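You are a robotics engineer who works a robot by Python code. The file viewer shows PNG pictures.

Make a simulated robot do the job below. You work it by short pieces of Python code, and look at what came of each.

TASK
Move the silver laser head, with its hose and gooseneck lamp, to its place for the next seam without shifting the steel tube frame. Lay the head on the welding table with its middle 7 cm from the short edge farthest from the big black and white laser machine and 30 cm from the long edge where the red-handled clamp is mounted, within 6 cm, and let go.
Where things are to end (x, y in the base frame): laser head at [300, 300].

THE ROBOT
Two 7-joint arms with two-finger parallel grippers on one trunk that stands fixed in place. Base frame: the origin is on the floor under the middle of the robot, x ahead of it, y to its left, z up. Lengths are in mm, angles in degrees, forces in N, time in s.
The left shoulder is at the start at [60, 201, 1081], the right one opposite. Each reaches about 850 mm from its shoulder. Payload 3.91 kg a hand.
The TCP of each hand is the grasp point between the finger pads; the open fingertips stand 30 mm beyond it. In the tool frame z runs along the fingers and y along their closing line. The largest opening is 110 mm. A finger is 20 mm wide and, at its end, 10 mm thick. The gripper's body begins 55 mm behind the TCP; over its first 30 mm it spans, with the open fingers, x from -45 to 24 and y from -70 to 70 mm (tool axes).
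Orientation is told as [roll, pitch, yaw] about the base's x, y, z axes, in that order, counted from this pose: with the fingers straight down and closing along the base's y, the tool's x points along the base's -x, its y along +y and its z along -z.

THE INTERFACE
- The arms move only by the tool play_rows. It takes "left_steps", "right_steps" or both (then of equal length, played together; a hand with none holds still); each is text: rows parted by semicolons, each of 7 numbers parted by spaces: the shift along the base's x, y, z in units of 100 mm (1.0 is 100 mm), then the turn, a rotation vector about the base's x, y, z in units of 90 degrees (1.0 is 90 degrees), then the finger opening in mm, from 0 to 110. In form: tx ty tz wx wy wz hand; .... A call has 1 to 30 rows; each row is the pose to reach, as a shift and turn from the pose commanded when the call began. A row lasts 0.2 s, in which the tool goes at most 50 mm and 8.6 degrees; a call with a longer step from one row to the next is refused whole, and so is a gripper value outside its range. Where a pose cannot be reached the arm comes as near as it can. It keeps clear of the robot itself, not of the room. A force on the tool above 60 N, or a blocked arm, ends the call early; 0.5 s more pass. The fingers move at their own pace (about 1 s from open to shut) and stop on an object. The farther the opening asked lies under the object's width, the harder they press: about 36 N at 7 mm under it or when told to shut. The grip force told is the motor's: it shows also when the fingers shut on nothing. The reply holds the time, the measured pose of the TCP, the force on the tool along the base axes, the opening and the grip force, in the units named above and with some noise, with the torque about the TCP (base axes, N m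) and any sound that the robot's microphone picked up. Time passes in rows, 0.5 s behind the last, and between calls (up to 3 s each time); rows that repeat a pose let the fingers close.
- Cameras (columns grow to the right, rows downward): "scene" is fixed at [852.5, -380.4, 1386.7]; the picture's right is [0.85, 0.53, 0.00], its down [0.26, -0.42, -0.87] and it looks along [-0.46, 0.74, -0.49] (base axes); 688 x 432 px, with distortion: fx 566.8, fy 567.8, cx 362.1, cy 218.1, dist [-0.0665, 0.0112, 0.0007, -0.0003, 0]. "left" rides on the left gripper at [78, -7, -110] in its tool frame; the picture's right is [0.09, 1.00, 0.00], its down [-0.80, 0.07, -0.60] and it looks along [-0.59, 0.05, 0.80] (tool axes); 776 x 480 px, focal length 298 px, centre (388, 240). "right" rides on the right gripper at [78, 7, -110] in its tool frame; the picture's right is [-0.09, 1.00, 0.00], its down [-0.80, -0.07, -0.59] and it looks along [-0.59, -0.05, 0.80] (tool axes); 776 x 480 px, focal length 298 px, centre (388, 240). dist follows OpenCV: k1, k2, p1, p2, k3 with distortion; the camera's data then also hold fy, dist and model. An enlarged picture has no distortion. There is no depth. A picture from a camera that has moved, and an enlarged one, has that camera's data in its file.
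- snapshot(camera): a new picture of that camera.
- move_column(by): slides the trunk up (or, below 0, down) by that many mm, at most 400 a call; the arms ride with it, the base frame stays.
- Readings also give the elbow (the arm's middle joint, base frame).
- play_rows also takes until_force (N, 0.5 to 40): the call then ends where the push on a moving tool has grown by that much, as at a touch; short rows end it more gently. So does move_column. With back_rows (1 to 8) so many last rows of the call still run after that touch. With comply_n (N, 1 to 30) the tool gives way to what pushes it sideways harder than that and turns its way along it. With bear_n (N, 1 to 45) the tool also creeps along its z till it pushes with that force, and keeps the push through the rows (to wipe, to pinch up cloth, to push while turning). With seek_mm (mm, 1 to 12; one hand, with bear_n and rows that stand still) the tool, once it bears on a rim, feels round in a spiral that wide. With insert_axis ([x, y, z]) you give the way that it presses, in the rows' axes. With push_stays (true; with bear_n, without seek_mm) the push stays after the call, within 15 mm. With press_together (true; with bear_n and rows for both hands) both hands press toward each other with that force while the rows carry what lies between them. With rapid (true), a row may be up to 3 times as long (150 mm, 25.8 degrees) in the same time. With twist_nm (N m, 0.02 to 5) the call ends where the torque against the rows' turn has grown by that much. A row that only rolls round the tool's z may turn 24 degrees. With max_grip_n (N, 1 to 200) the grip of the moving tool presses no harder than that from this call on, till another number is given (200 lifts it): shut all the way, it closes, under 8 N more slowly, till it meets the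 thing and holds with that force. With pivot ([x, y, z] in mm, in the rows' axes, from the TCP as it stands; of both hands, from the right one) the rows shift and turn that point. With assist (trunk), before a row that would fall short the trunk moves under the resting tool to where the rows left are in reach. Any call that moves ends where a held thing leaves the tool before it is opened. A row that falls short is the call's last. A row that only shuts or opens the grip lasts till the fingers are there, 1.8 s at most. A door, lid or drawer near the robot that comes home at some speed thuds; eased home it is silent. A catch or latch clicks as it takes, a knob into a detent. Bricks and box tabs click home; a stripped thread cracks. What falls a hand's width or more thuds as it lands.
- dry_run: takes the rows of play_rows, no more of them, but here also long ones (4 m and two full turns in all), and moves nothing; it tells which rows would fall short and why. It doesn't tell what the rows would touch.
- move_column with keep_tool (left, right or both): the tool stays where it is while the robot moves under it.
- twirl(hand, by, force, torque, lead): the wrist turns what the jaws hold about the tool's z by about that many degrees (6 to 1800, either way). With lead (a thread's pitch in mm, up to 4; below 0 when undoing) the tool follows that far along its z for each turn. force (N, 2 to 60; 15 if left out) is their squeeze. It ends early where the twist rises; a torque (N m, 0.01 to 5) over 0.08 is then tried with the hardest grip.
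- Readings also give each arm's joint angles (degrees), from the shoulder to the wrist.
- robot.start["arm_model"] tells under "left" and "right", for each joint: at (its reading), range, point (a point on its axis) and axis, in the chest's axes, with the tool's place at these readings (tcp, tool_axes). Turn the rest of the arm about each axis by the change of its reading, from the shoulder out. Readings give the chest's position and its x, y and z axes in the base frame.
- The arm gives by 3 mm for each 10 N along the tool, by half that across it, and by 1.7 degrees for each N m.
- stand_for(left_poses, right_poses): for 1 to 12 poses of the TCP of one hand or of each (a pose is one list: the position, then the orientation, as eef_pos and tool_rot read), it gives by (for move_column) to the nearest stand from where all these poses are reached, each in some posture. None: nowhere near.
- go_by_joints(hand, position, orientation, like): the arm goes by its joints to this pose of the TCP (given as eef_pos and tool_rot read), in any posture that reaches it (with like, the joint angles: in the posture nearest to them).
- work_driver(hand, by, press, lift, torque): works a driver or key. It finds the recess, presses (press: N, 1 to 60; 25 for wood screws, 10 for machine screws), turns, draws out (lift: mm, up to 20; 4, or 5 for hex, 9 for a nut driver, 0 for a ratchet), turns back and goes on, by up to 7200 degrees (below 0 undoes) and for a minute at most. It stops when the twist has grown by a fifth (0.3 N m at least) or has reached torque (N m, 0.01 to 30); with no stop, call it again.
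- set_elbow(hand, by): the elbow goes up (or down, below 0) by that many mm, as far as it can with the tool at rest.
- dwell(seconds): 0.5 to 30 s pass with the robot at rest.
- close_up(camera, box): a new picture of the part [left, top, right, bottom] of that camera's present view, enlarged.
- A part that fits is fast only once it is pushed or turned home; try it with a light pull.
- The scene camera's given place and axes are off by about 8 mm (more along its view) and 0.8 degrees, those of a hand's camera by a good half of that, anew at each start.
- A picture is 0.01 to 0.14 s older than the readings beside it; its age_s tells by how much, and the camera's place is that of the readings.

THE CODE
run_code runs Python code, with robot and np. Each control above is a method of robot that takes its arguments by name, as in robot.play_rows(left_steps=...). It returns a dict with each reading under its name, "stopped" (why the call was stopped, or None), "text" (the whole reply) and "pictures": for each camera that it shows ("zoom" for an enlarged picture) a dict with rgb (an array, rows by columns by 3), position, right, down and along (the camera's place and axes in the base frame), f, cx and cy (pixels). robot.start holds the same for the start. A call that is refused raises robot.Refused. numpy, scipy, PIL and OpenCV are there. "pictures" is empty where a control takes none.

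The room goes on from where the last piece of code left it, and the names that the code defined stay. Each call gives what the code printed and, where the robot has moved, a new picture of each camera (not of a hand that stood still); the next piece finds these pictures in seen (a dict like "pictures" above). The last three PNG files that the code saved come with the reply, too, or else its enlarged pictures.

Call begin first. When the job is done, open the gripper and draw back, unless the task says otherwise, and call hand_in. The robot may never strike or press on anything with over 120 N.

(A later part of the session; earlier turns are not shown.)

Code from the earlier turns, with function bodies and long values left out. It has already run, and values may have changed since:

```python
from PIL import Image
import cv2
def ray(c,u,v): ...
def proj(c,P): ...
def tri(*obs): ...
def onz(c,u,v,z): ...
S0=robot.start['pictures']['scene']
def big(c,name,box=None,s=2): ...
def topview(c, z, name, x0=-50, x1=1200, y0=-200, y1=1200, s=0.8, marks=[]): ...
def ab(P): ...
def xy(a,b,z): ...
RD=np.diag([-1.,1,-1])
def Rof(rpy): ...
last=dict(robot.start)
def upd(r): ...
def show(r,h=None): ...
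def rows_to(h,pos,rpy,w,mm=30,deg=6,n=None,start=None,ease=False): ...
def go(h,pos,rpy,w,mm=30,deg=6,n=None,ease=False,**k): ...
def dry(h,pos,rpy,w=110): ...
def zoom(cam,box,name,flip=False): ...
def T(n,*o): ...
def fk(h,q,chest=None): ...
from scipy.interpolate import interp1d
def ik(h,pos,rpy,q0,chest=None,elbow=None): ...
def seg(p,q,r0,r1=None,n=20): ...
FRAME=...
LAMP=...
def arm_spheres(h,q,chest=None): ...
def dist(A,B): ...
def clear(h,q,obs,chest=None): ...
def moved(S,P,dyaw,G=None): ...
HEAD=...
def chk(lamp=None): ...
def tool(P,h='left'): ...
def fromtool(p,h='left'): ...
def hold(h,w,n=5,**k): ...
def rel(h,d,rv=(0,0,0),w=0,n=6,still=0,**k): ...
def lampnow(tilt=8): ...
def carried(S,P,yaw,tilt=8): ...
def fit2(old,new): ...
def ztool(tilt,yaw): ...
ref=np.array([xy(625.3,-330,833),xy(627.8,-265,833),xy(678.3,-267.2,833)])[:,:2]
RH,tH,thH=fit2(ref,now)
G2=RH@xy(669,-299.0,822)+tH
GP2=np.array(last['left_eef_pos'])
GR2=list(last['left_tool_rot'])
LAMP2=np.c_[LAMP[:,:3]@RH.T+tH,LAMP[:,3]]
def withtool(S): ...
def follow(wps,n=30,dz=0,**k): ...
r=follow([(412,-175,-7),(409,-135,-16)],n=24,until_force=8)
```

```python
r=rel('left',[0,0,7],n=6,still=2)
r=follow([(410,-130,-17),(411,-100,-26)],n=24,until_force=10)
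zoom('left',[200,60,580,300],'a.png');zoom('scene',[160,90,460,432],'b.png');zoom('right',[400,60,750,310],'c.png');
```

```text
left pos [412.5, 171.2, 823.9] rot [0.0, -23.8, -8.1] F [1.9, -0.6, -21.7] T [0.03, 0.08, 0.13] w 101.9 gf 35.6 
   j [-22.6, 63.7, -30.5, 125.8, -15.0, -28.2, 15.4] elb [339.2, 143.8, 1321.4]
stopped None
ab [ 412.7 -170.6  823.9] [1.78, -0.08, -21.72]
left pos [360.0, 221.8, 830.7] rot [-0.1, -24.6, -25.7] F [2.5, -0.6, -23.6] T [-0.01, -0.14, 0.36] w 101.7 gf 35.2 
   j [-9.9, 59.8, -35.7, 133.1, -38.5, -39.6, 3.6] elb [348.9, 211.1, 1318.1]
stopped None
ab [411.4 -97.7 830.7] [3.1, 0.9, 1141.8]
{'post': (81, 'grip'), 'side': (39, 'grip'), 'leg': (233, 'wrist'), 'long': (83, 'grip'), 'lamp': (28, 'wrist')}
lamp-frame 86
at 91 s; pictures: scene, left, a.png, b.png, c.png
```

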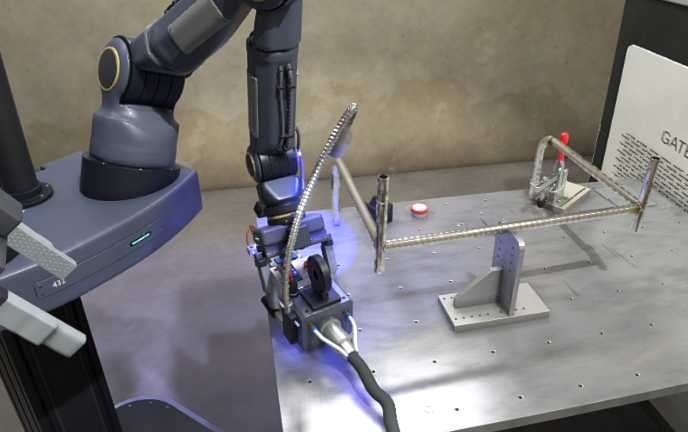

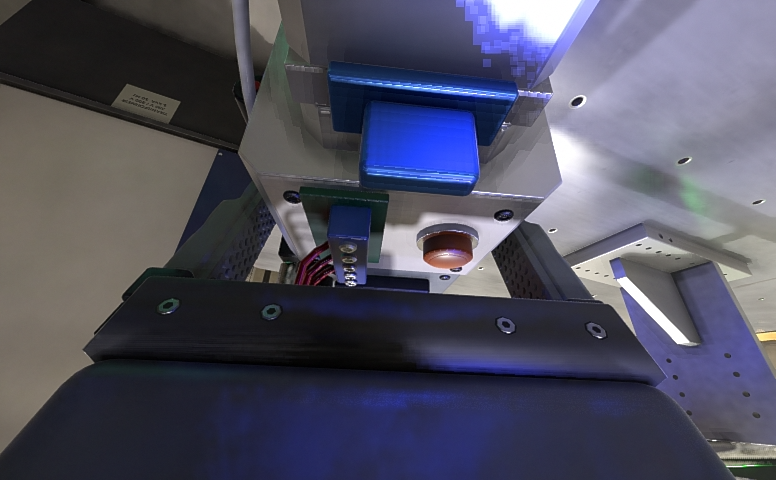

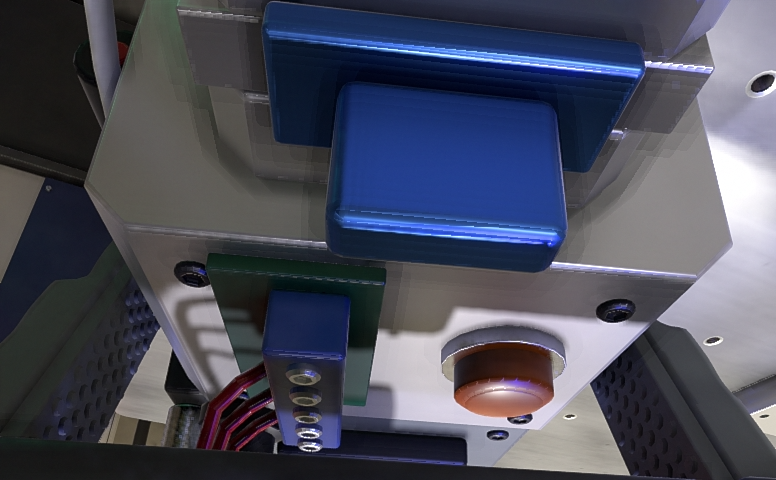

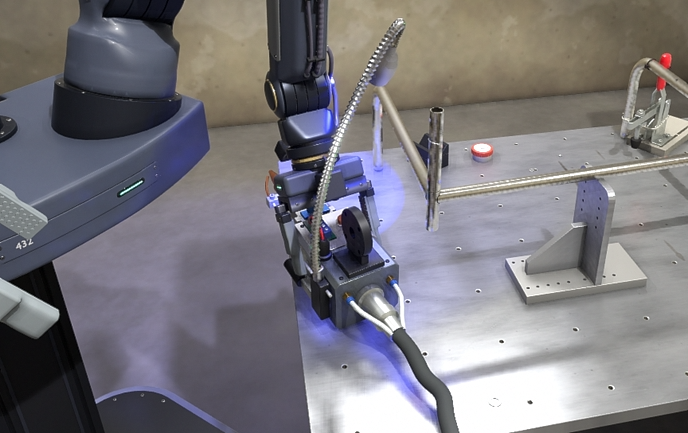

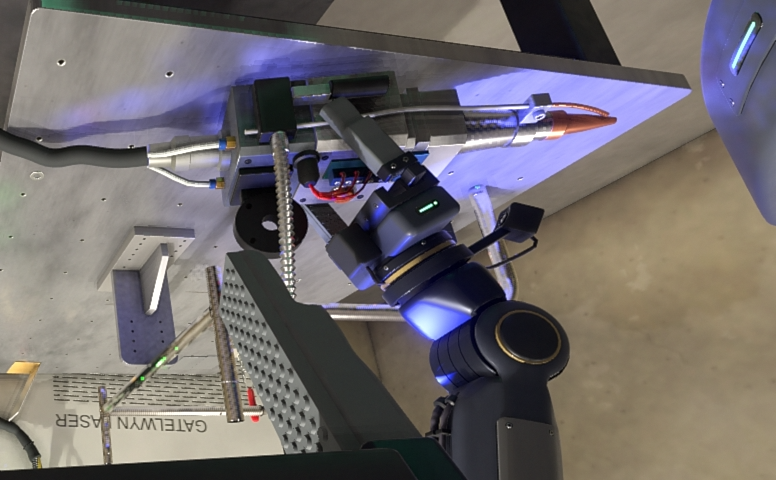

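```python
r=follow([(415,-58,-36)],n=16,dz=-2,until_force=10)
zoom('left',[200,60,580,300],'a.png');zoom('scene',[160,90,460,432],'b.png');zoom('right',[400,60,750,310],'c.png');
```

```text
left pos [334.3, 252.6, 829.1] rot [-0.3, -24.0, -35.8] F [4.4, -0.9, -23.0] T [0.0, -0.09, 0.47] w 101.7 gf 35.1 
   j [-1.6, 57.8, -38.8, 132.9, -53.9, -41.5, -2.5] elb [346.8, 254.7, 1315.3]
stopped None
ab [415.  -57.8 829.1] [3.0, 1.2, 1141.8]
{'post': (103, 'grip'), 'side': (31, 'grip'), 'leg': (184, 'grip'), 'long': (105, 'grip'), 'lamp': (25, 'fore')}
lamp-frame 98
at 95 s; pictures: scene, left, a.png, b.png, c.png
```

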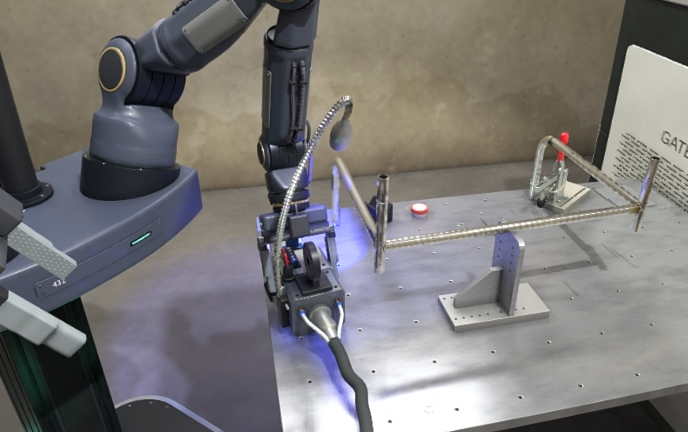

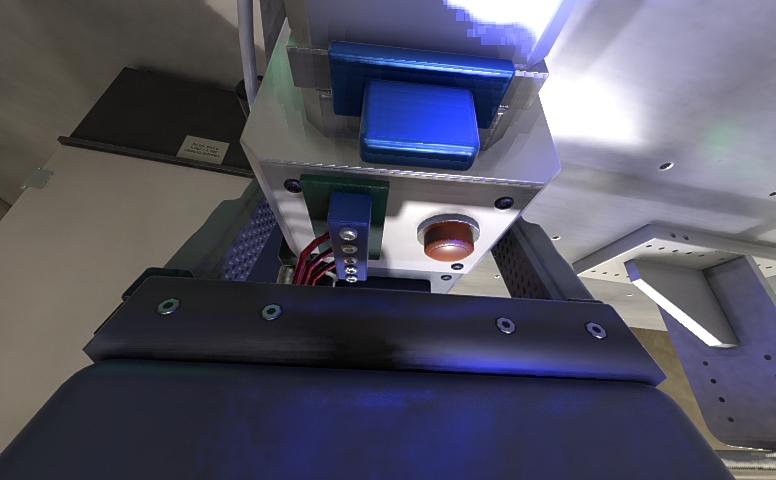

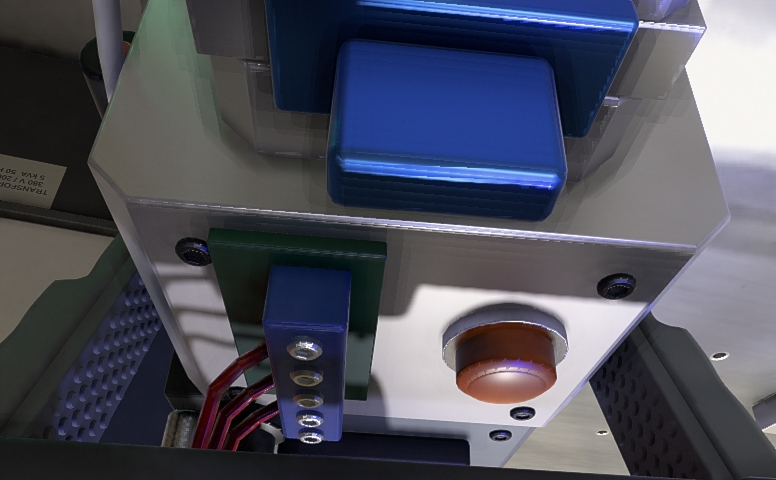

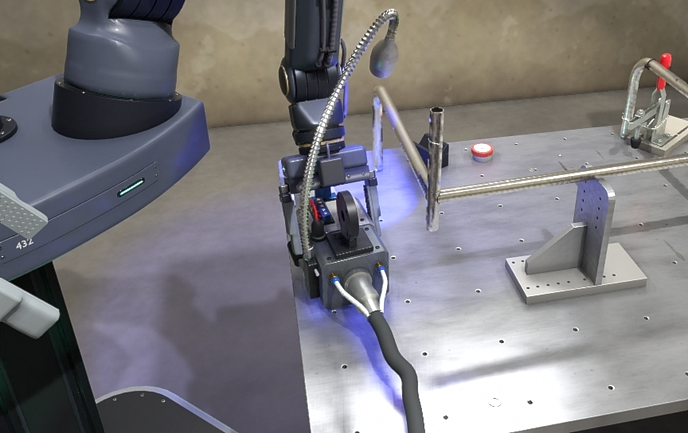

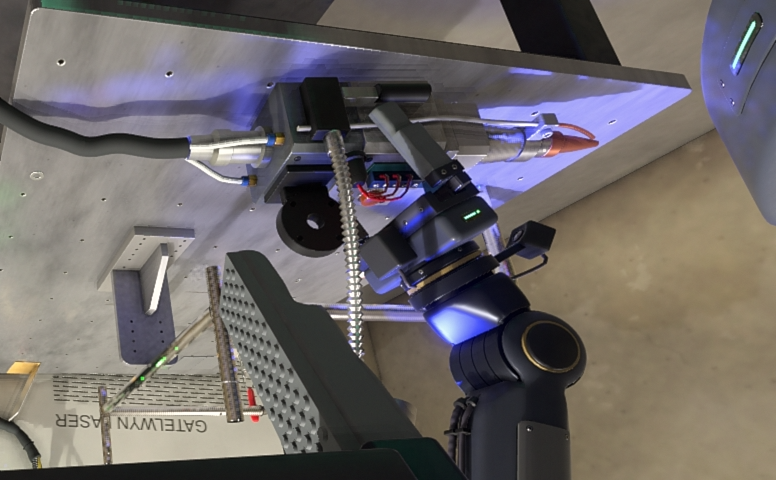

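```python
r=rel('left',[0,0,-3],n=4)
r=follow([(419,-20,-43)],n=16,until_force=10)
zoom('left',[200,60,580,300],'a.png');zoom('scene',[160,90,460,432],'b.png');zoom('right',[400,60,750,310],'c.png');
```

```text
left pos [334.6, 252.4, 825.5] rot [-0.2, -24.2, -35.8] F [2.5, -0.9, -22.9] T [-0.03, -0.1, 0.51] w 101.8 gf 35.7 
   j [-1.4, 58.4, -38.8, 132.7, -53.3, -42.0, -3.0] elb [347.7, 256.8, 1310.4]
stopped None
ab [415.1 -58.1 825.5] None
left pos [310.8, 281.3, 826.9] rot [0.1, -24.4, -43.1] F [4.6, -1.0, -22.8] T [-0.05, -0.08, 0.55] w 101.8 gf 35.4 
   j [4.0, 58.1, -43.6, 132.2, -64.9, -45.7, -7.0] elb [346.4, 280.9, 1304.5]
stopped None
ab [418.7 -20.9 826.9] [3.0, 1.4, 1142.0]
{'post': (130, 'grip'), 'side': (28, 'grip'), 'leg': (142, 'grip'), 'long': (133, 'grip'), 'lamp': (19, 'fore')}
lamp-frame 105
at 100 s; pictures: scene, left, a.png, b.png, c.png
```

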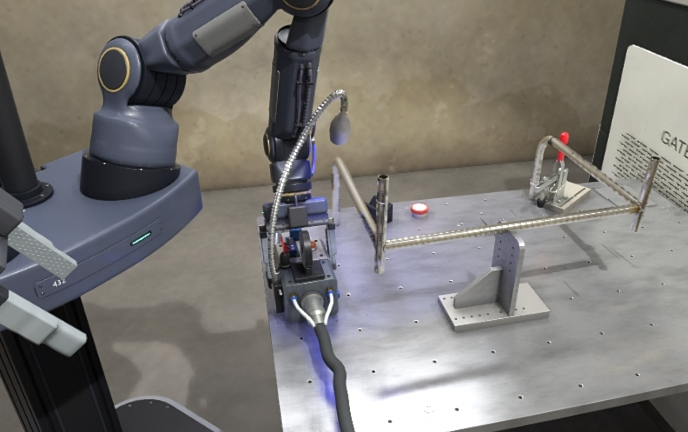

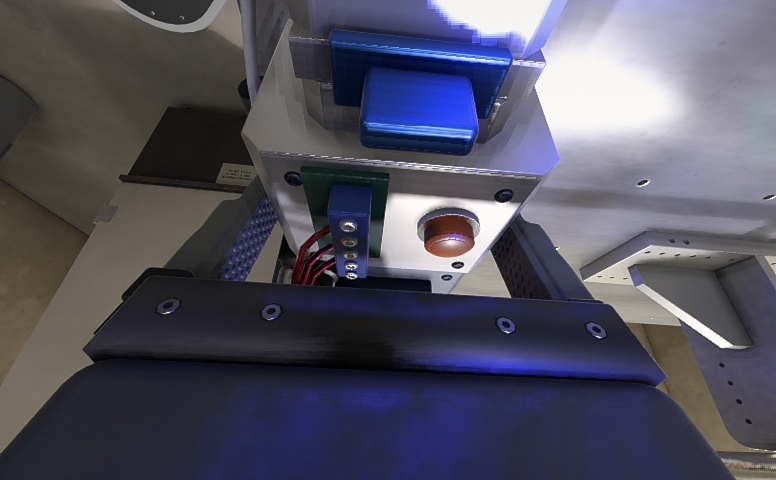

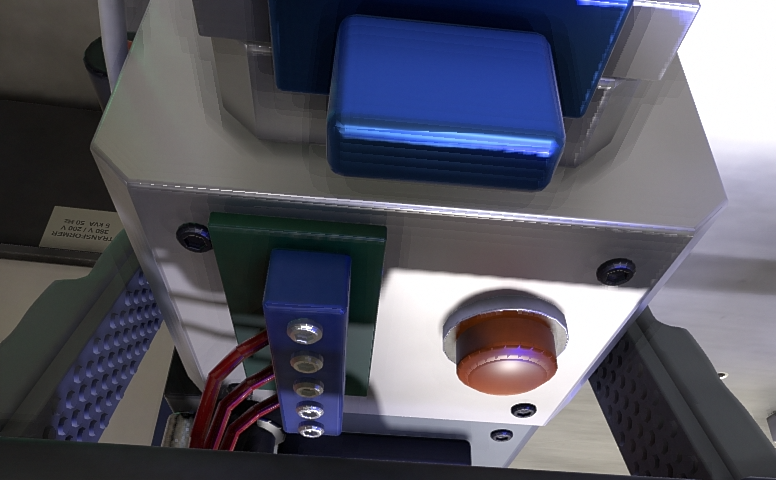

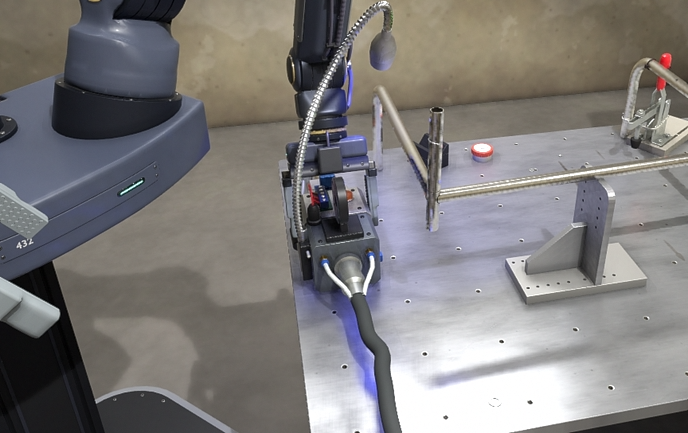

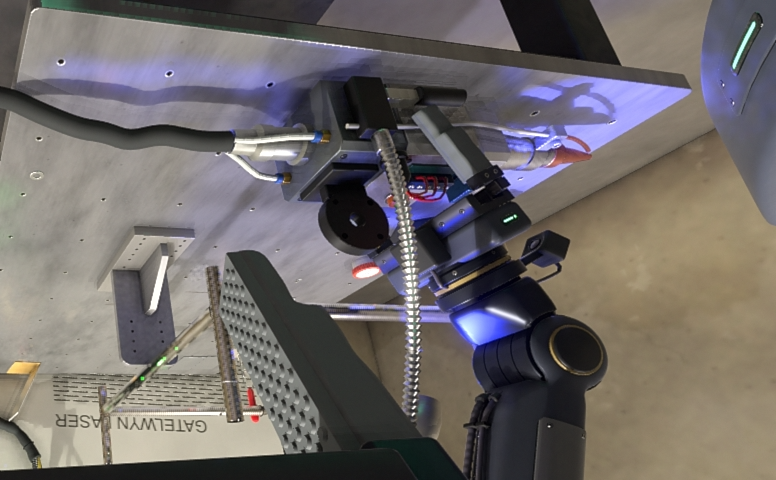

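```python
r=rel('left',[0,0,-14],n=14,until_force=17)
r=upd(robot.dwell(seconds=1));show(r,'left');print(r['left_mean force'])
zoom('left',[200,60,580,300],'a.png');zoom('scene',[220,180,420,360],'b.png');zoom('right',[480,70,700,240],'c.png');
```

```text
left pos [311.6, 281.6, 824.4] rot [-0.1, -24.1, -42.5] F [1.9, -1.1, -20.7] T [0.07, -0.04, 0.56] w 101.8 gf 35.5 
   j [4.2, 58.0, -43.3, 131.9, -64.8, -45.2, -6.4] elb [345.7, 279.1, 1304.6]
stopped stopped in row 8 (left hand): the force on the tool changed by as much as was asked; the commanded pose now lies on the row's line, as far along as the tool got
ab [419.5 -21.2 824.4] None
left pos [310.4, 282.0, 824.5] rot [-0.3, -24.2, -42.8] F [4.3, -2.8, -20.9] T [0.01, -0.08, 0.57] w 101.8 gf 35.6 
   j [4.2, 58.0, -43.3, 131.9, -65.2, -45.3, -6.7] elb [345.7, 279.1, 1304.6]
stopped None
[3.49, -1.47, -20.44]
at 103 s; pictures: scene, a.png, b.png, c.png
```

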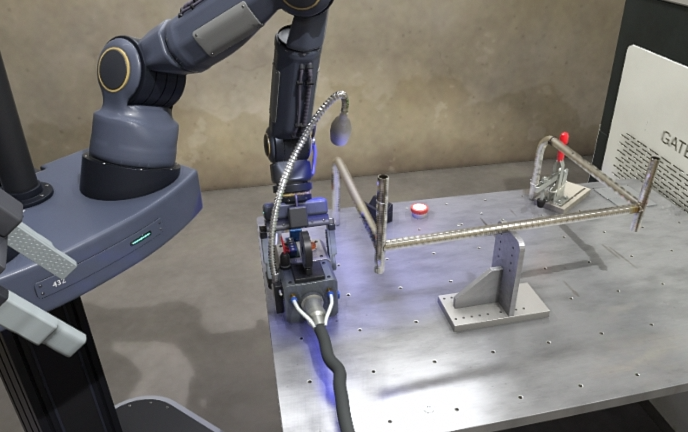

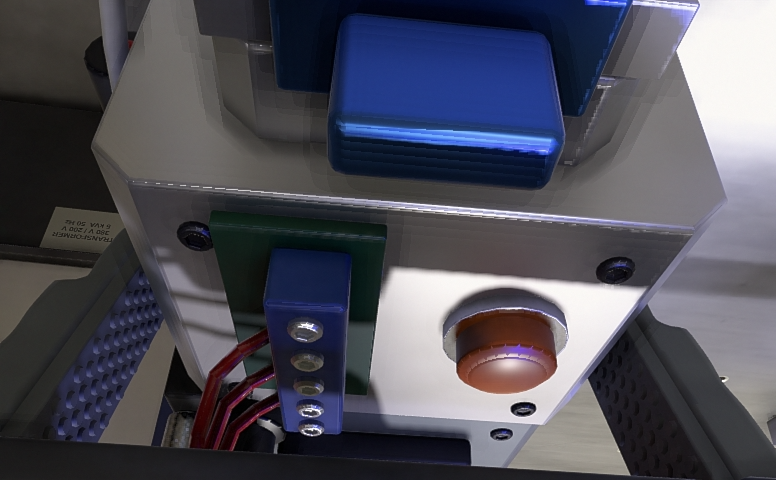

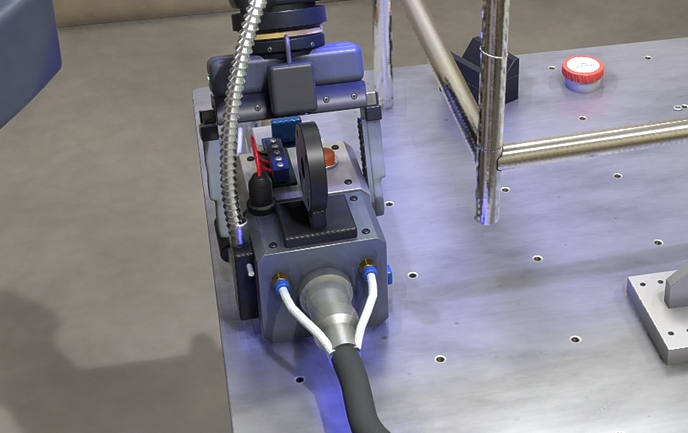

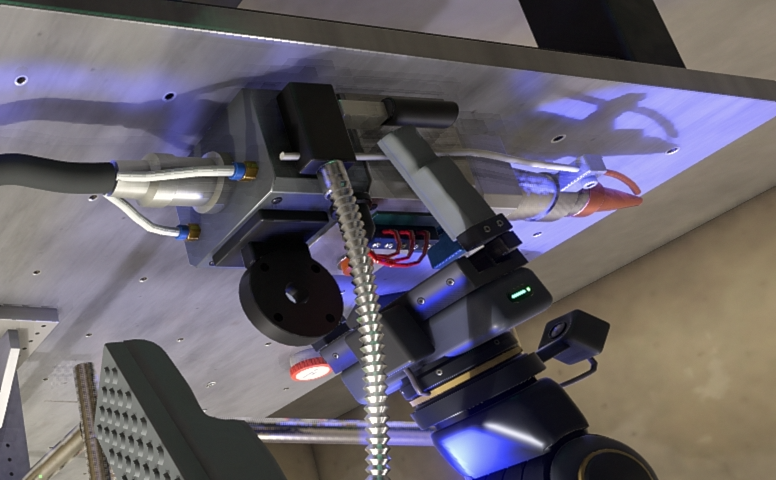

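```python
for i in range(6):
    r=rel('left',[0,0,-1.5],n=2,still=3)
    if r['left_mean force'][2]>-5: break
zoom('left',[200,60,580,300],'a.png');zoom('right',[480,70,700,240],'c.png');
```

```text
left pos [310.3, 282.1, 824.3] rot [-0.2, -24.0, -43.0] F [4.1, -2.1, -16.7] T [0.29, -0.07, 0.57] w 101.8 gf 35.2 
   j [4.1, 58.0, -43.3, 131.9, -65.2, -45.1, -6.6] elb [345.7, 279.1, 1304.6]
stopped None
ab [418.9 -19.9 824.3] [4.15, -1.87, -16.96]
left pos [311.5, 282.1, 824.8] rot [-0.3, -23.9, -42.9] F [3.4, -1.2, -13.2] T [0.36, -0.11, 0.63] w 101.8 gf 35.1 
   j [4.1, 58.1, -43.3, 131.8, -65.2, -45.0, -6.4] elb [343.9, 283.3, 1302.1]
stopped None
ab [419.7 -20.8 824.8] [4.37, -0.64, -13.18]
left pos [310.7, 282.4, 823.6] rot [-0.2, -24.2, -42.8] F [3.1, 2.8, -6.5] T [-0.35, 0.08, 0.46] w 101.8 gf 35.1 
   j [4.4, 58.1, -43.2, 131.7, -65.2, -45.2, -6.6] elb [345.8, 282.0, 1305.1]
stopped None
ab [419.4 -20.  823.6] [2.34, 0.64, -6.12]
left pos [310.6, 282.5, 823.5] rot [-0.1, -24.3, -42.8] F [3.6, -0.4, -3.1] T [-0.27, 0.7, 0.47] w 101.8 gf 35.7 
   j [4.5, 58.2, -43.2, 131.7, -65.1, -45.4, -6.8] elb [348.7, 283.9, 1303.1]
stopped None
ab [419.4 -19.9 823.5] [2.7, 0.51, -2.51]
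at 108 s; pictures: scene, a.png, c.png
```

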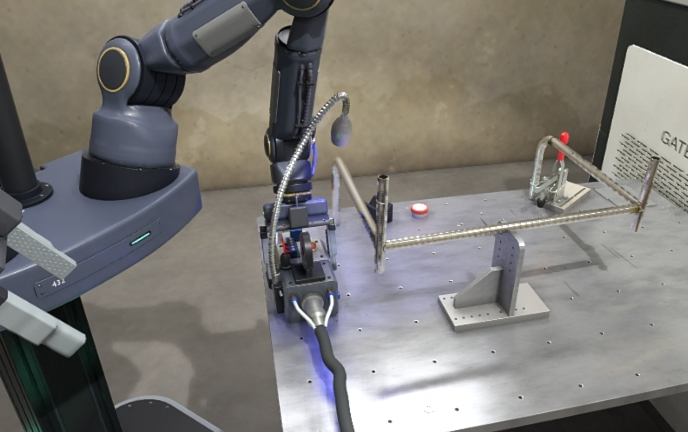

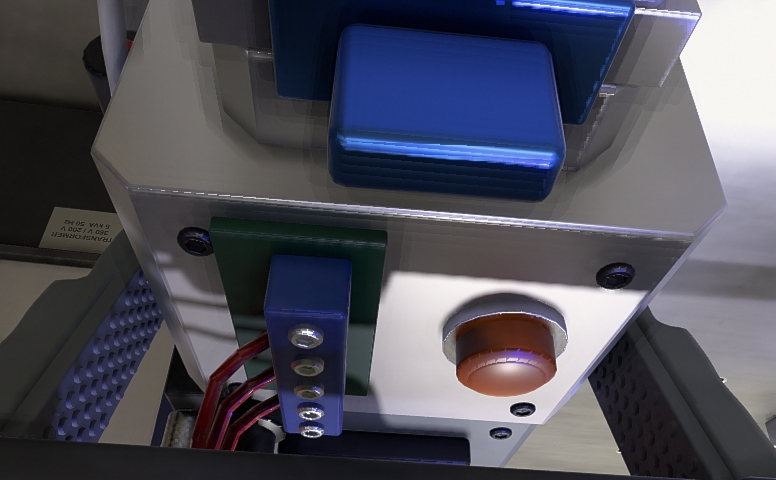

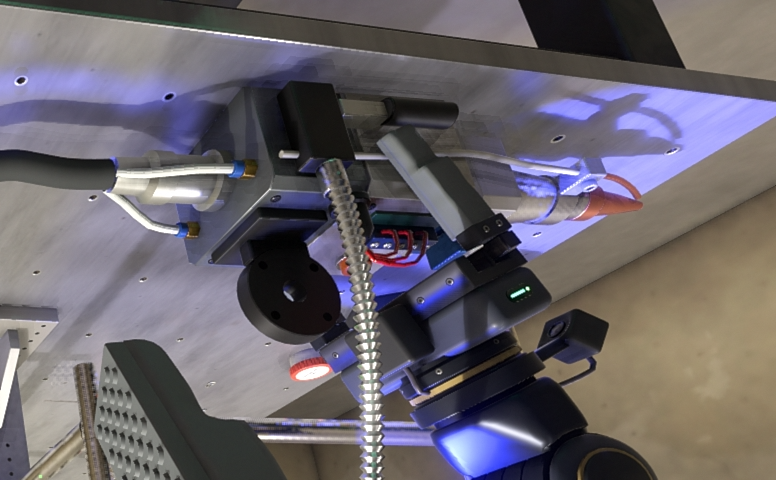

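```python
r=hold('left',110,6)
r=upd(robot.dwell(seconds=2));show(r,'left');print(r['left_mean force'])
LE=zoom('left',[200,60,580,300],'a.png');SE=zoom('scene',[220,180,420,360],'b.png');RE=zoom('right',[480,70,700,240],'c.png');
```

```text
left pos [310.9, 282.7, 824.0] rot [-0.2, -24.2, -42.0] F [0.3, 0.3, -0.1] T [-0.04, -0.03, 0.02] w 109.7 gf 0.0 
   j [4.6, 58.0, -43.0, 131.8, -64.7, -45.1, -6.3] elb [348.4, 283.1, 1304.5]
stopped None
left pos [310.9, 281.9, 825.6] rot [-0.2, -24.2, -42.0] F [0.5, 1.1, -1.1] T [0.0, -0.01, 0.0] w 109.7 gf 0.1 
   j [4.6, 57.9, -43.0, 131.8, -64.7, -45.1, -6.3] elb [348.4, 283.1, 1304.5]
stopped None
[0.03, 0.14, 0.05]
at 112 s; pictures: scene, left, a.png, b.png, c.png
```

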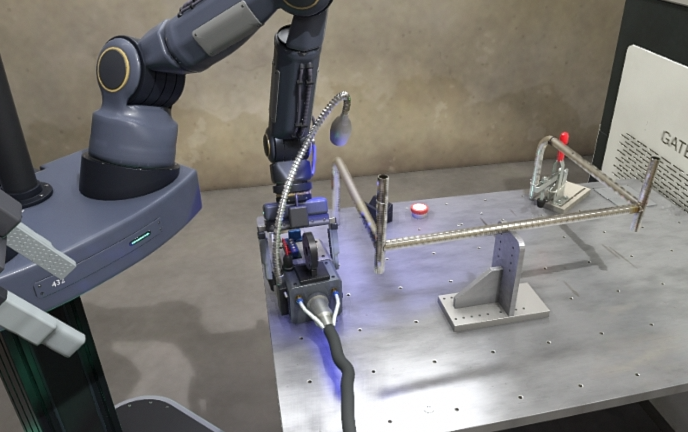

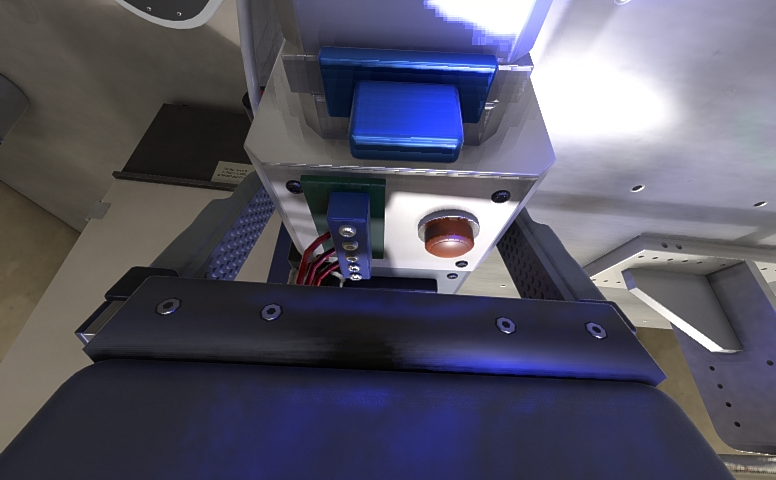

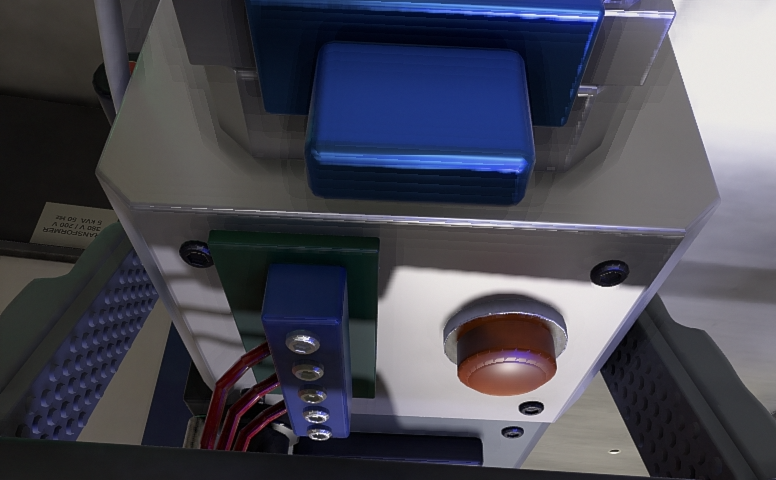

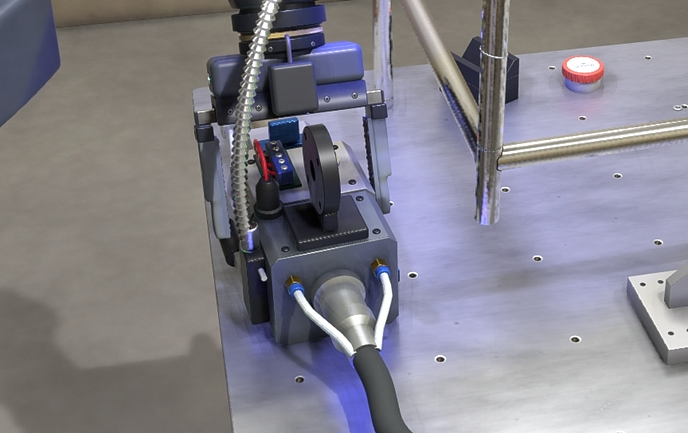

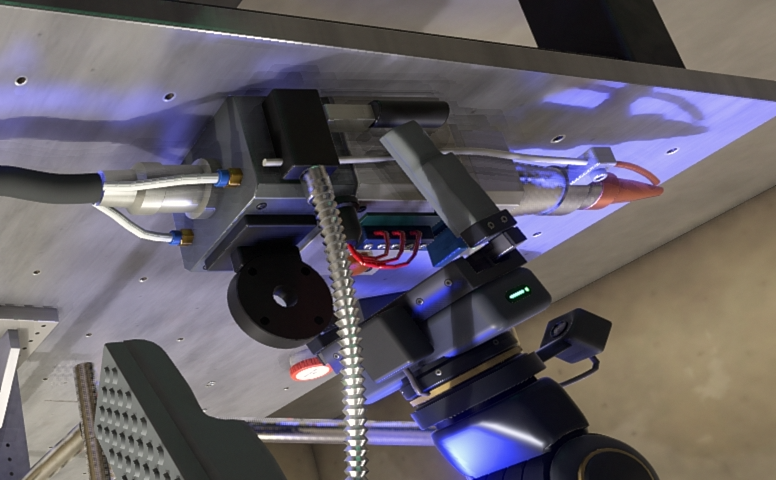

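```python
r=upd(robot.dwell(seconds=4));print(r['left_mean force'])
LF=zoom('left',[200,60,580,300],'a.png')
print(np.abs(LF['rgb'].astype(float)-LE['rgb']).mean())
now=np.array([onz(LF,*p,833) for p in [(196,254),(609,273),(531,408)]])[:,:2];print(now)
RH3,tH3,thH3=fit2(ref,now)
LAMP3=np.c_[LAMP[:,:3]@RH3.T+tH3,LAMP[:,3]];HEAD3=np.c_[HEAD[:,:3]@RH3.T+tH3,HEAD[:,3]]
for a in (630,650,675): print(a,(RH3@xy(a,-296,798)+tH3).round(0))
print('yaw',42.7+thH3)
q=np.array(last['left_joint angles'])
out=[(418,0,868,24,-42),(412,45,890,24,-42),(405,90,920,20,-42),(400,125,980,10,-42),(400,135,1040,0,-42)]
for a,b,z,tilt,yaw in out:
    q,e=ik('left',xy(a,b,z),[0,-tilt,yaw],q)
    print((a,b,z),q.round(0),round(e,1),fk('left',q)[0][3].round(0),clear('left',q,dict(side=FRAME['side'],leg=FRAME['leg'],lamp=LAMP3[12:])))
```

```text
[-0.09, 0.03, 0.02]
5.218810853379153
[[257.7 283.5]
 [298.9 334.7]
 [338.7 302.5]]
-81.60184312500033 [[ 0.48128505  0.23143058]
 [ 0.0445763  -0.27730699]
 [-0.52586134  0.0458764 ]]
630 [282. 308. 798.]
650 [298. 296. 798.]
675 [318. 281. 798.]
yaw -38.901843125000326
(418, 0, 868) [  3.  48. -49. 136. -76. -43.  -1.] 0.0 [ 312.  288. 1351.] {'side': (28, 'grip'), 'leg': (131, 'grip'), 'lamp': (32, 'wrist')}
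(412, 45, 890) [  7.  42. -56. 138. -87. -45.  -2.] 0.0 [ 287.  310. 1368.] {'side': (35, 'fing'), 'leg': (118, 'grip'), 'lamp': (39, 'grip')}
(405, 90, 920) [   3.   36.  -69.  139. -101.  -44.    3.] 0.0 [ 259.  302. 1397.] {'side': (43, 'fing'), 'leg': (105, 'grip'), 'lamp': (57, 'grip')}
(400, 125, 980) [ -22.   43. -103.  139. -117.  -54.   16.] 0.0 [ 275.  204. 1404.] {'side': (55, 'fing'), 'leg': (105, 'fing'), 'lamp': (64, 'grip')}
(400, 135, 1040) [ -35.   56. -122.  137. -128.  -65.   27.] 0.0 [ 290.  114. 1375.] {'side': (93, 'fing'), 'leg': (123, 'fing'), 'lamp': (78, 'grip')}
at 116 s; pictures: scene, a.png
```

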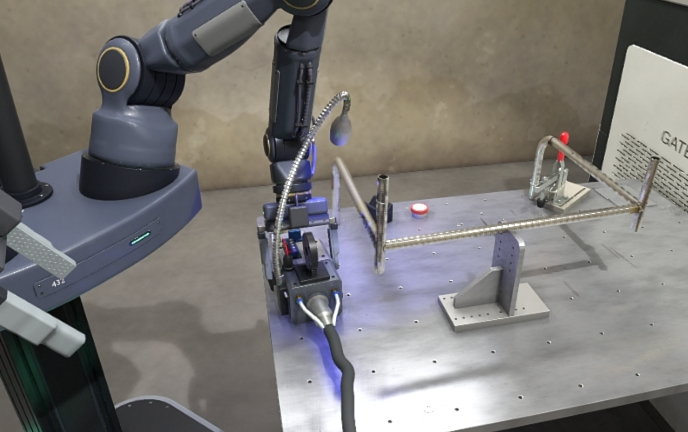

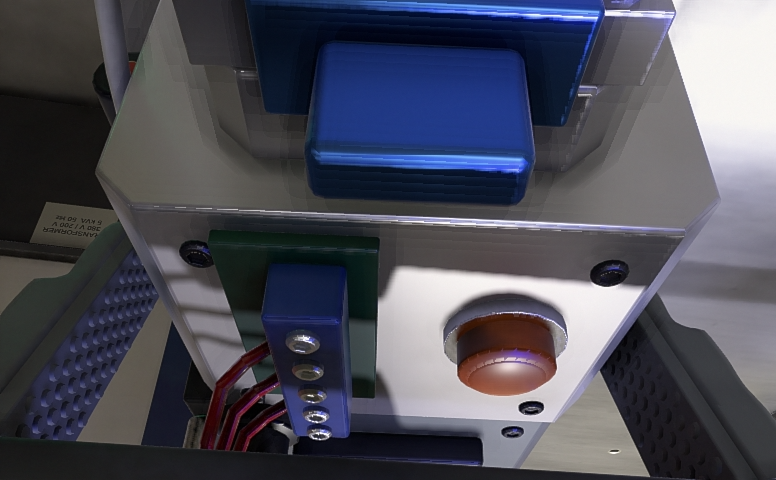

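```python
zt=Rof(last['left_tool_rot']).as_matrix()@RD[:,2]
r=rel('left',-zt*50,w=110,n=14,until_force=5);chk(LAMP3[12:])
if not r['stopped']:
    r=go('left',xy(412,45,892),[0,-24,-42],110,mm=5,until_force=5);chk(LAMP3[12:])
```

```text
left pos [307.9, 283.4, 822.7] rot [-0.1, -24.0, -43.7] F [1.1, 2.5, 0.7] T [0.06, -0.07, 0.13] w 109.7 gf 0.0 
   j [5.1, 58.2, -43.2, 131.6, -65.8, -45.2, -7.5] elb [342.3, 286.0, 1303.4]
stopped stopped in row 3 (left hand): the force on the tool changed by as much as was asked; the commanded pose now lies on the row's line, as far along as the tool got
ab [418.1 -17.3 822.7] None
{'post': (132, 'grip'), 'side': (28, 'grip'), 'leg': (140, 'grip'), 'long': (134, 'grip'), 'lamp': (21, 'fore')}
at 117 s; pictures: scene
```

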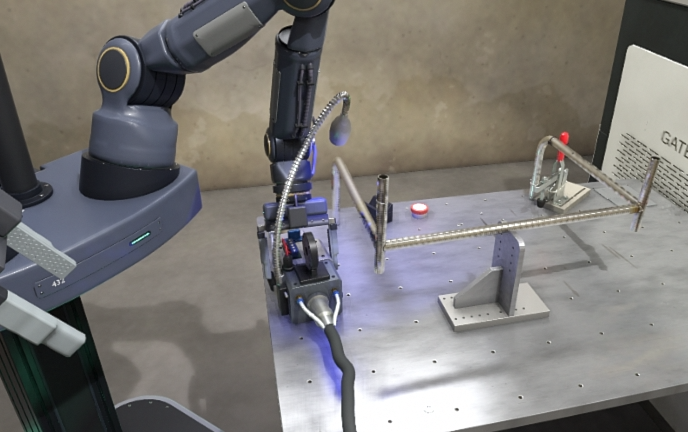

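```python
print(r['text'])
r=upd(robot.dwell(seconds=1));show(r,'left');print(r['left_mean force'])
LG=zoom('left',[200,60,580,300],'a.png');zoom('scene',[220,180,420,360],'b.png');zoom('right',[480,70,700,240],'c.png');
```

```text
t: 117.4
left_eef_pos: [307.9, 283.4, 822.7]
left_tool_rot: [-0.1, -24.0, -43.7]
left_force: [1.1, 2.5, 0.7]
left_ft_torque: [0.06, -0.07, 0.13]
left_width: 109.7
left_gripper_force: 0.0
left_joint angles: [5.1, 58.2, -43.2, 131.6, -65.8, -45.2, -7.5]
left_elbow: [342.3, 286.0, 1303.4]
right_eef_pos: [421.5, -198.2, 1097.9]
right_tool_rot: [0.0, -35.1, 59.8]
right_force: [-0.5, 0.4, 0.2]
right_ft_torque: [-0.02, 0.02, 0.02]
right_width: 110.1
right_gripper_force: 0.2
right_joint angles: [18.3, 8.9, 9.7, 117.1, 18.3, 40.3, -84.4]
right_elbow: [110.8, -332.5, 1449.0]
left joints allow a turn about the tool's z of: [200.0, -360.0]
trunk travel left (down, up): [-587.0, 3.0]
chest position: [2.2, -0.4, 1142.2]
chest axes: [[1.0, 0.0001, -0.0016], [-0.0001, 1.0, -0.0002], [0.0016, 0.0002, 1.0]]
stopped in row 3 (left hand): the force on the tool changed by as much as was asked; the commanded pose now lies on the row's line, as far along as the tool got
left pos [307.9, 283.2, 822.5] rot [0.1, -24.3, -43.7] F [2.1, 2.6, 1.6] T [0.08, -0.1, 0.08] w 109.7 gf 0.0 
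   j [5.1, 58.2, -43.1, 131.7, -65.5, -45.4, -7.8] elb [346.0, 285.5, 1300.7]
stopped None
[1.42, 2.51, 1.14]
at 118 s; pictures: scene, a.png, b.png, c.png
```

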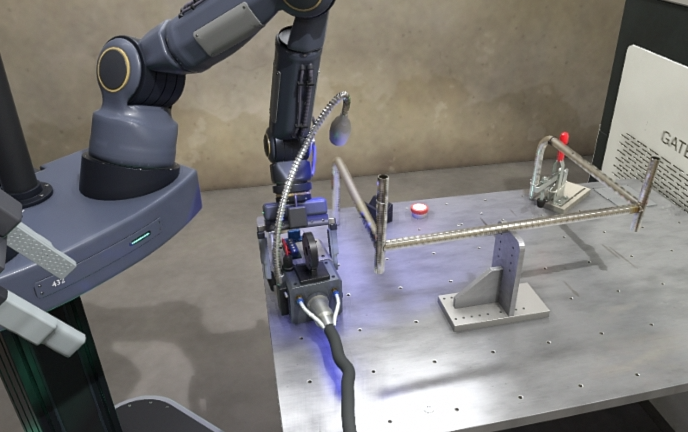

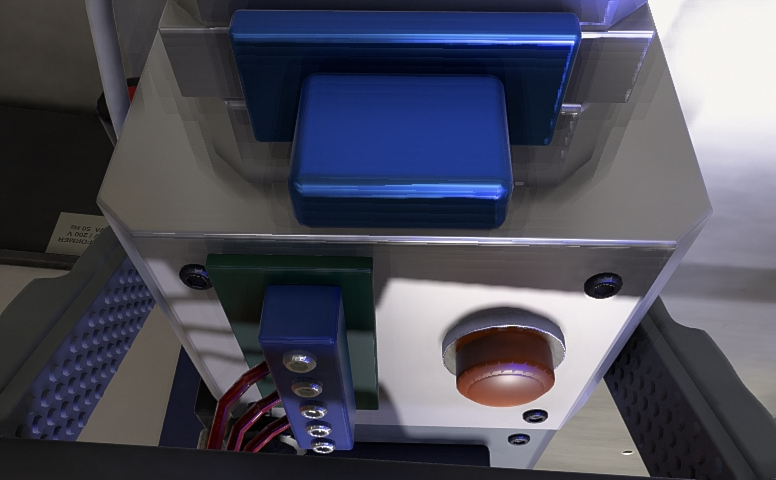

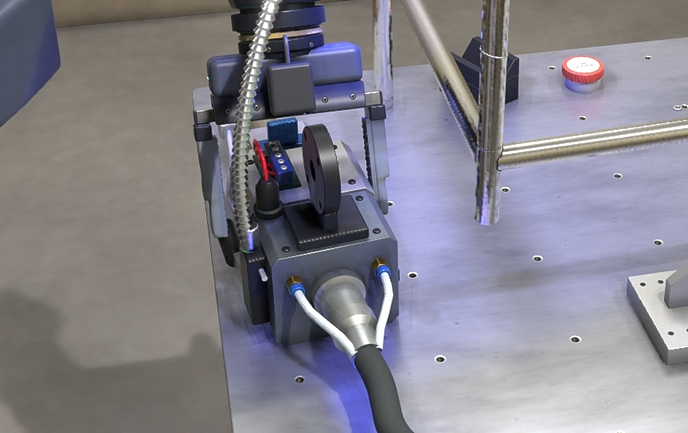

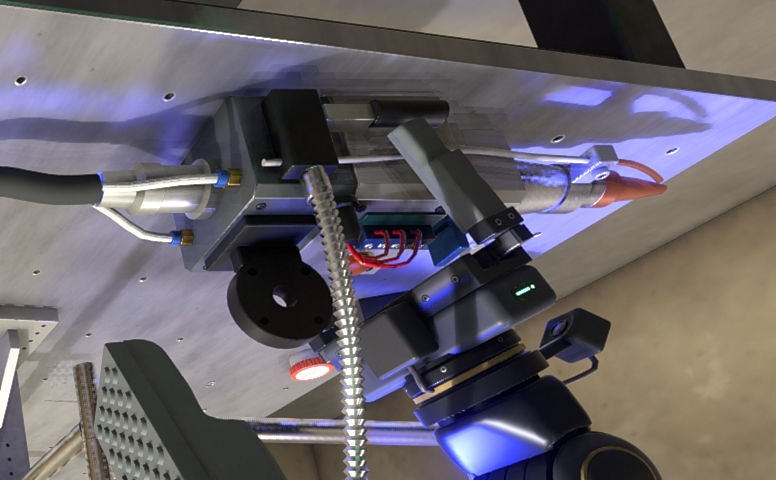

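```python
C=RH3@xy(664,-299.3,828)+tH3;print(C,last['left_eef_pos'])
r=go('left',C,[0,-24,-39],110,n=6)
r=go('left',C-ztool(24,-39)*48,[0,-24,-39],110,mm=4,until_force=6);chk(LAMP3[12:])
```

```text
[307.55447556 285.30243615 828.        ] [307.9, 283.2, 822.5]
left pos [306.4, 283.8, 829.3] rot [-0.4, -24.1, -39.2] F [-0.5, 0.7, 0.1] T [0.05, 0.01, 0.02] w 109.7 gf 0.0 
   j [4.8, 56.9, -42.9, 133.1, -63.2, -44.8, -6.0] elb [339.9, 286.2, 1306.9]
stopped None
left pos [293.9, 297.9, 872.9] rot [0.2, -23.6, -38.9] F [-1.0, 0.3, 0.7] T [0.02, 0.01, 0.01] w 109.7 gf 0.0 
   j [3.0, 46.4, -48.4, 137.2, -73.3, -41.5, -1.7] elb [302.5, 294.6, 1357.0]
stopped None
{'post': (155, 'fing'), 'side': (31, 'fing'), 'leg': (137, 'grip'), 'long': (157, 'grip'), 'lamp': (38, 'grip')}
at 123 s; pictures: scene, left
```

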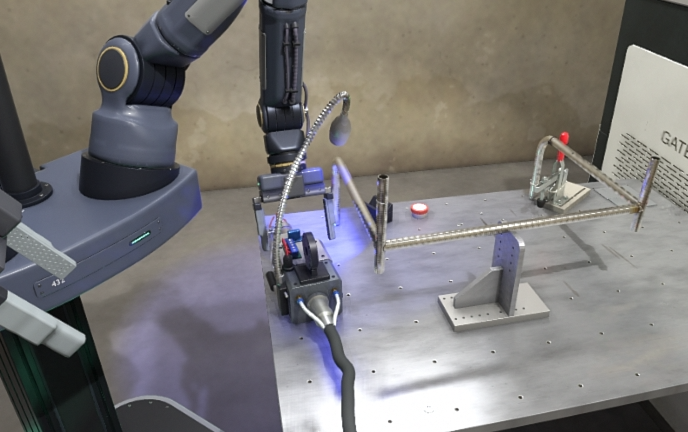

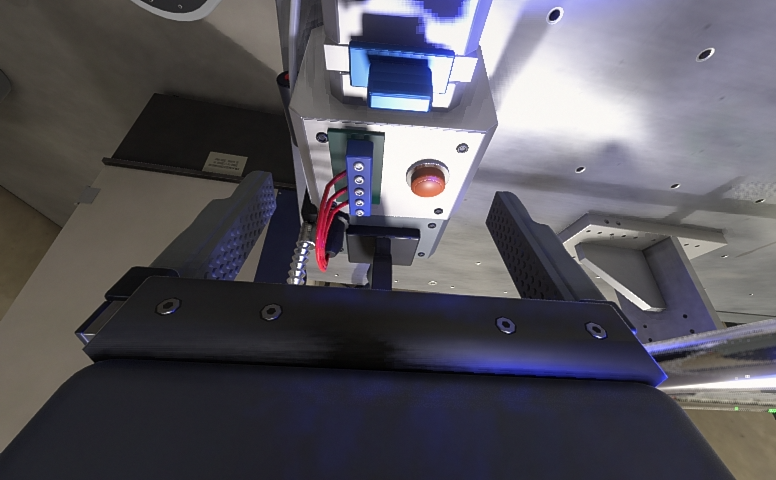

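```python
r=go('left',xy(410,55,895),[0,-22,-39],110,mm=5,until_force=6);chk(LAMP3[12:])
if not r['stopped']:
    r=go('left',xy(402,115,930),[0,-14,-39],110,mm=5,deg=1,until_force=6);chk(LAMP3[12:])
```

```text
left pos [248.7, 327.2, 893.2] rot [0.1, -22.0, -38.9] F [-0.7, 0.4, 0.0] T [-0.02, -0.01, -0.01] w 109.7 gf 0.0 
   j [7.4, 39.6, -55.5, 139.8, -85.4, -41.3, -2.4] elb [275.0, 316.3, 1376.3]
stopped None
{'post': (206, 'fing'), 'side': (41, 'fing'), 'leg': (121, 'grip'), 'long': (209, 'grip'), 'lamp': (44, 'grip')}
left pos [203.6, 367.2, 932.5] rot [-0.1, -14.1, -39.2] F [1.0, 0.2, 0.9] T [-0.02, -0.01, 0.0] w 109.7 gf 0.1 
   j [-1.3, 30.6, -73.3, 139.9, -108.6, -36.8, 11.3] elb [231.3, 299.3, 1417.2]
stopped None
{'post': (255, 'grip'), 'side': (45, 'fing'), 'leg': (99, 'grip'), 'long': (265, 'grip'), 'lamp': (70, 'grip')}
at 130 s; pictures: scene, left
```

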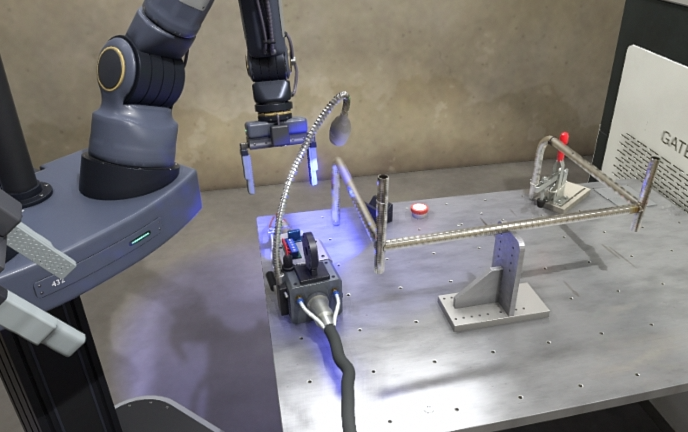

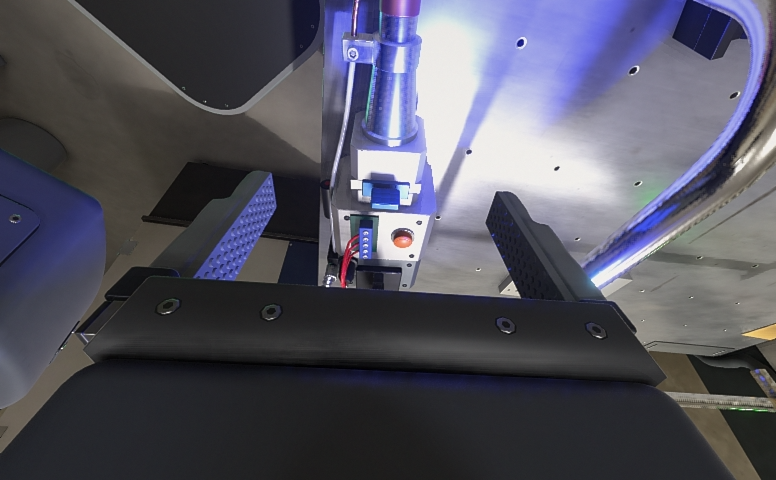

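```python
r=go('left',xy(405,215,1020),[0,-8,-39],110,mm=6,deg=1,until_force=6);chk(LAMP3[12:])
r=upd(robot.dwell(seconds=5))
LH=robot.snapshot(camera='left')['pictures']['left'];SH=robot.snapshot(camera='scene')['pictures']['scene']
LZ=zoom('left',[290,60,490,290],'c.png')
topview(LH,750,'a.png',x0=0,x1=700,y0=-100,y1=700,s=1.2,marks=[(300,300)])
d=np.abs(SH['rgb'].astype(float)-S0['rgb']).mean(2)
ov=np.dstack([cv2.cvtColor(S0['rgb'],cv2.COLOR_RGB2GRAY),cv2.cvtColor(SH['rgb'],cv2.COLOR_RGB2GRAY),cv2.cvtColor(SH['rgb'],cv2.COLOR_RGB2GRAY)])
Image.fromarray(ov).crop([240,80,688,432]).resize((1344,1056),Image.LANCZOS).save('b.png')
```

```text
left pos [136.2, 437.5, 1016.6] rot [-0.1, -8.1, -39.0] F [-0.4, 0.3, 0.4] T [0.03, 0.01, 0.03] w 109.7 gf 0.1 
   j [-16.7, 29.7, -112.1, 130.8, -135.4, -54.2, 20.4] elb [222.8, 254.2, 1435.0]
stopped None
{'post': (346, 'grip'), 'side': (74, 'fing'), 'leg': (75, 'fing'), 'long': (373, 'fing'), 'lamp': (154, 'grip')}
at 140 s; pictures: scene, left, c.png, a.png, b.png
```

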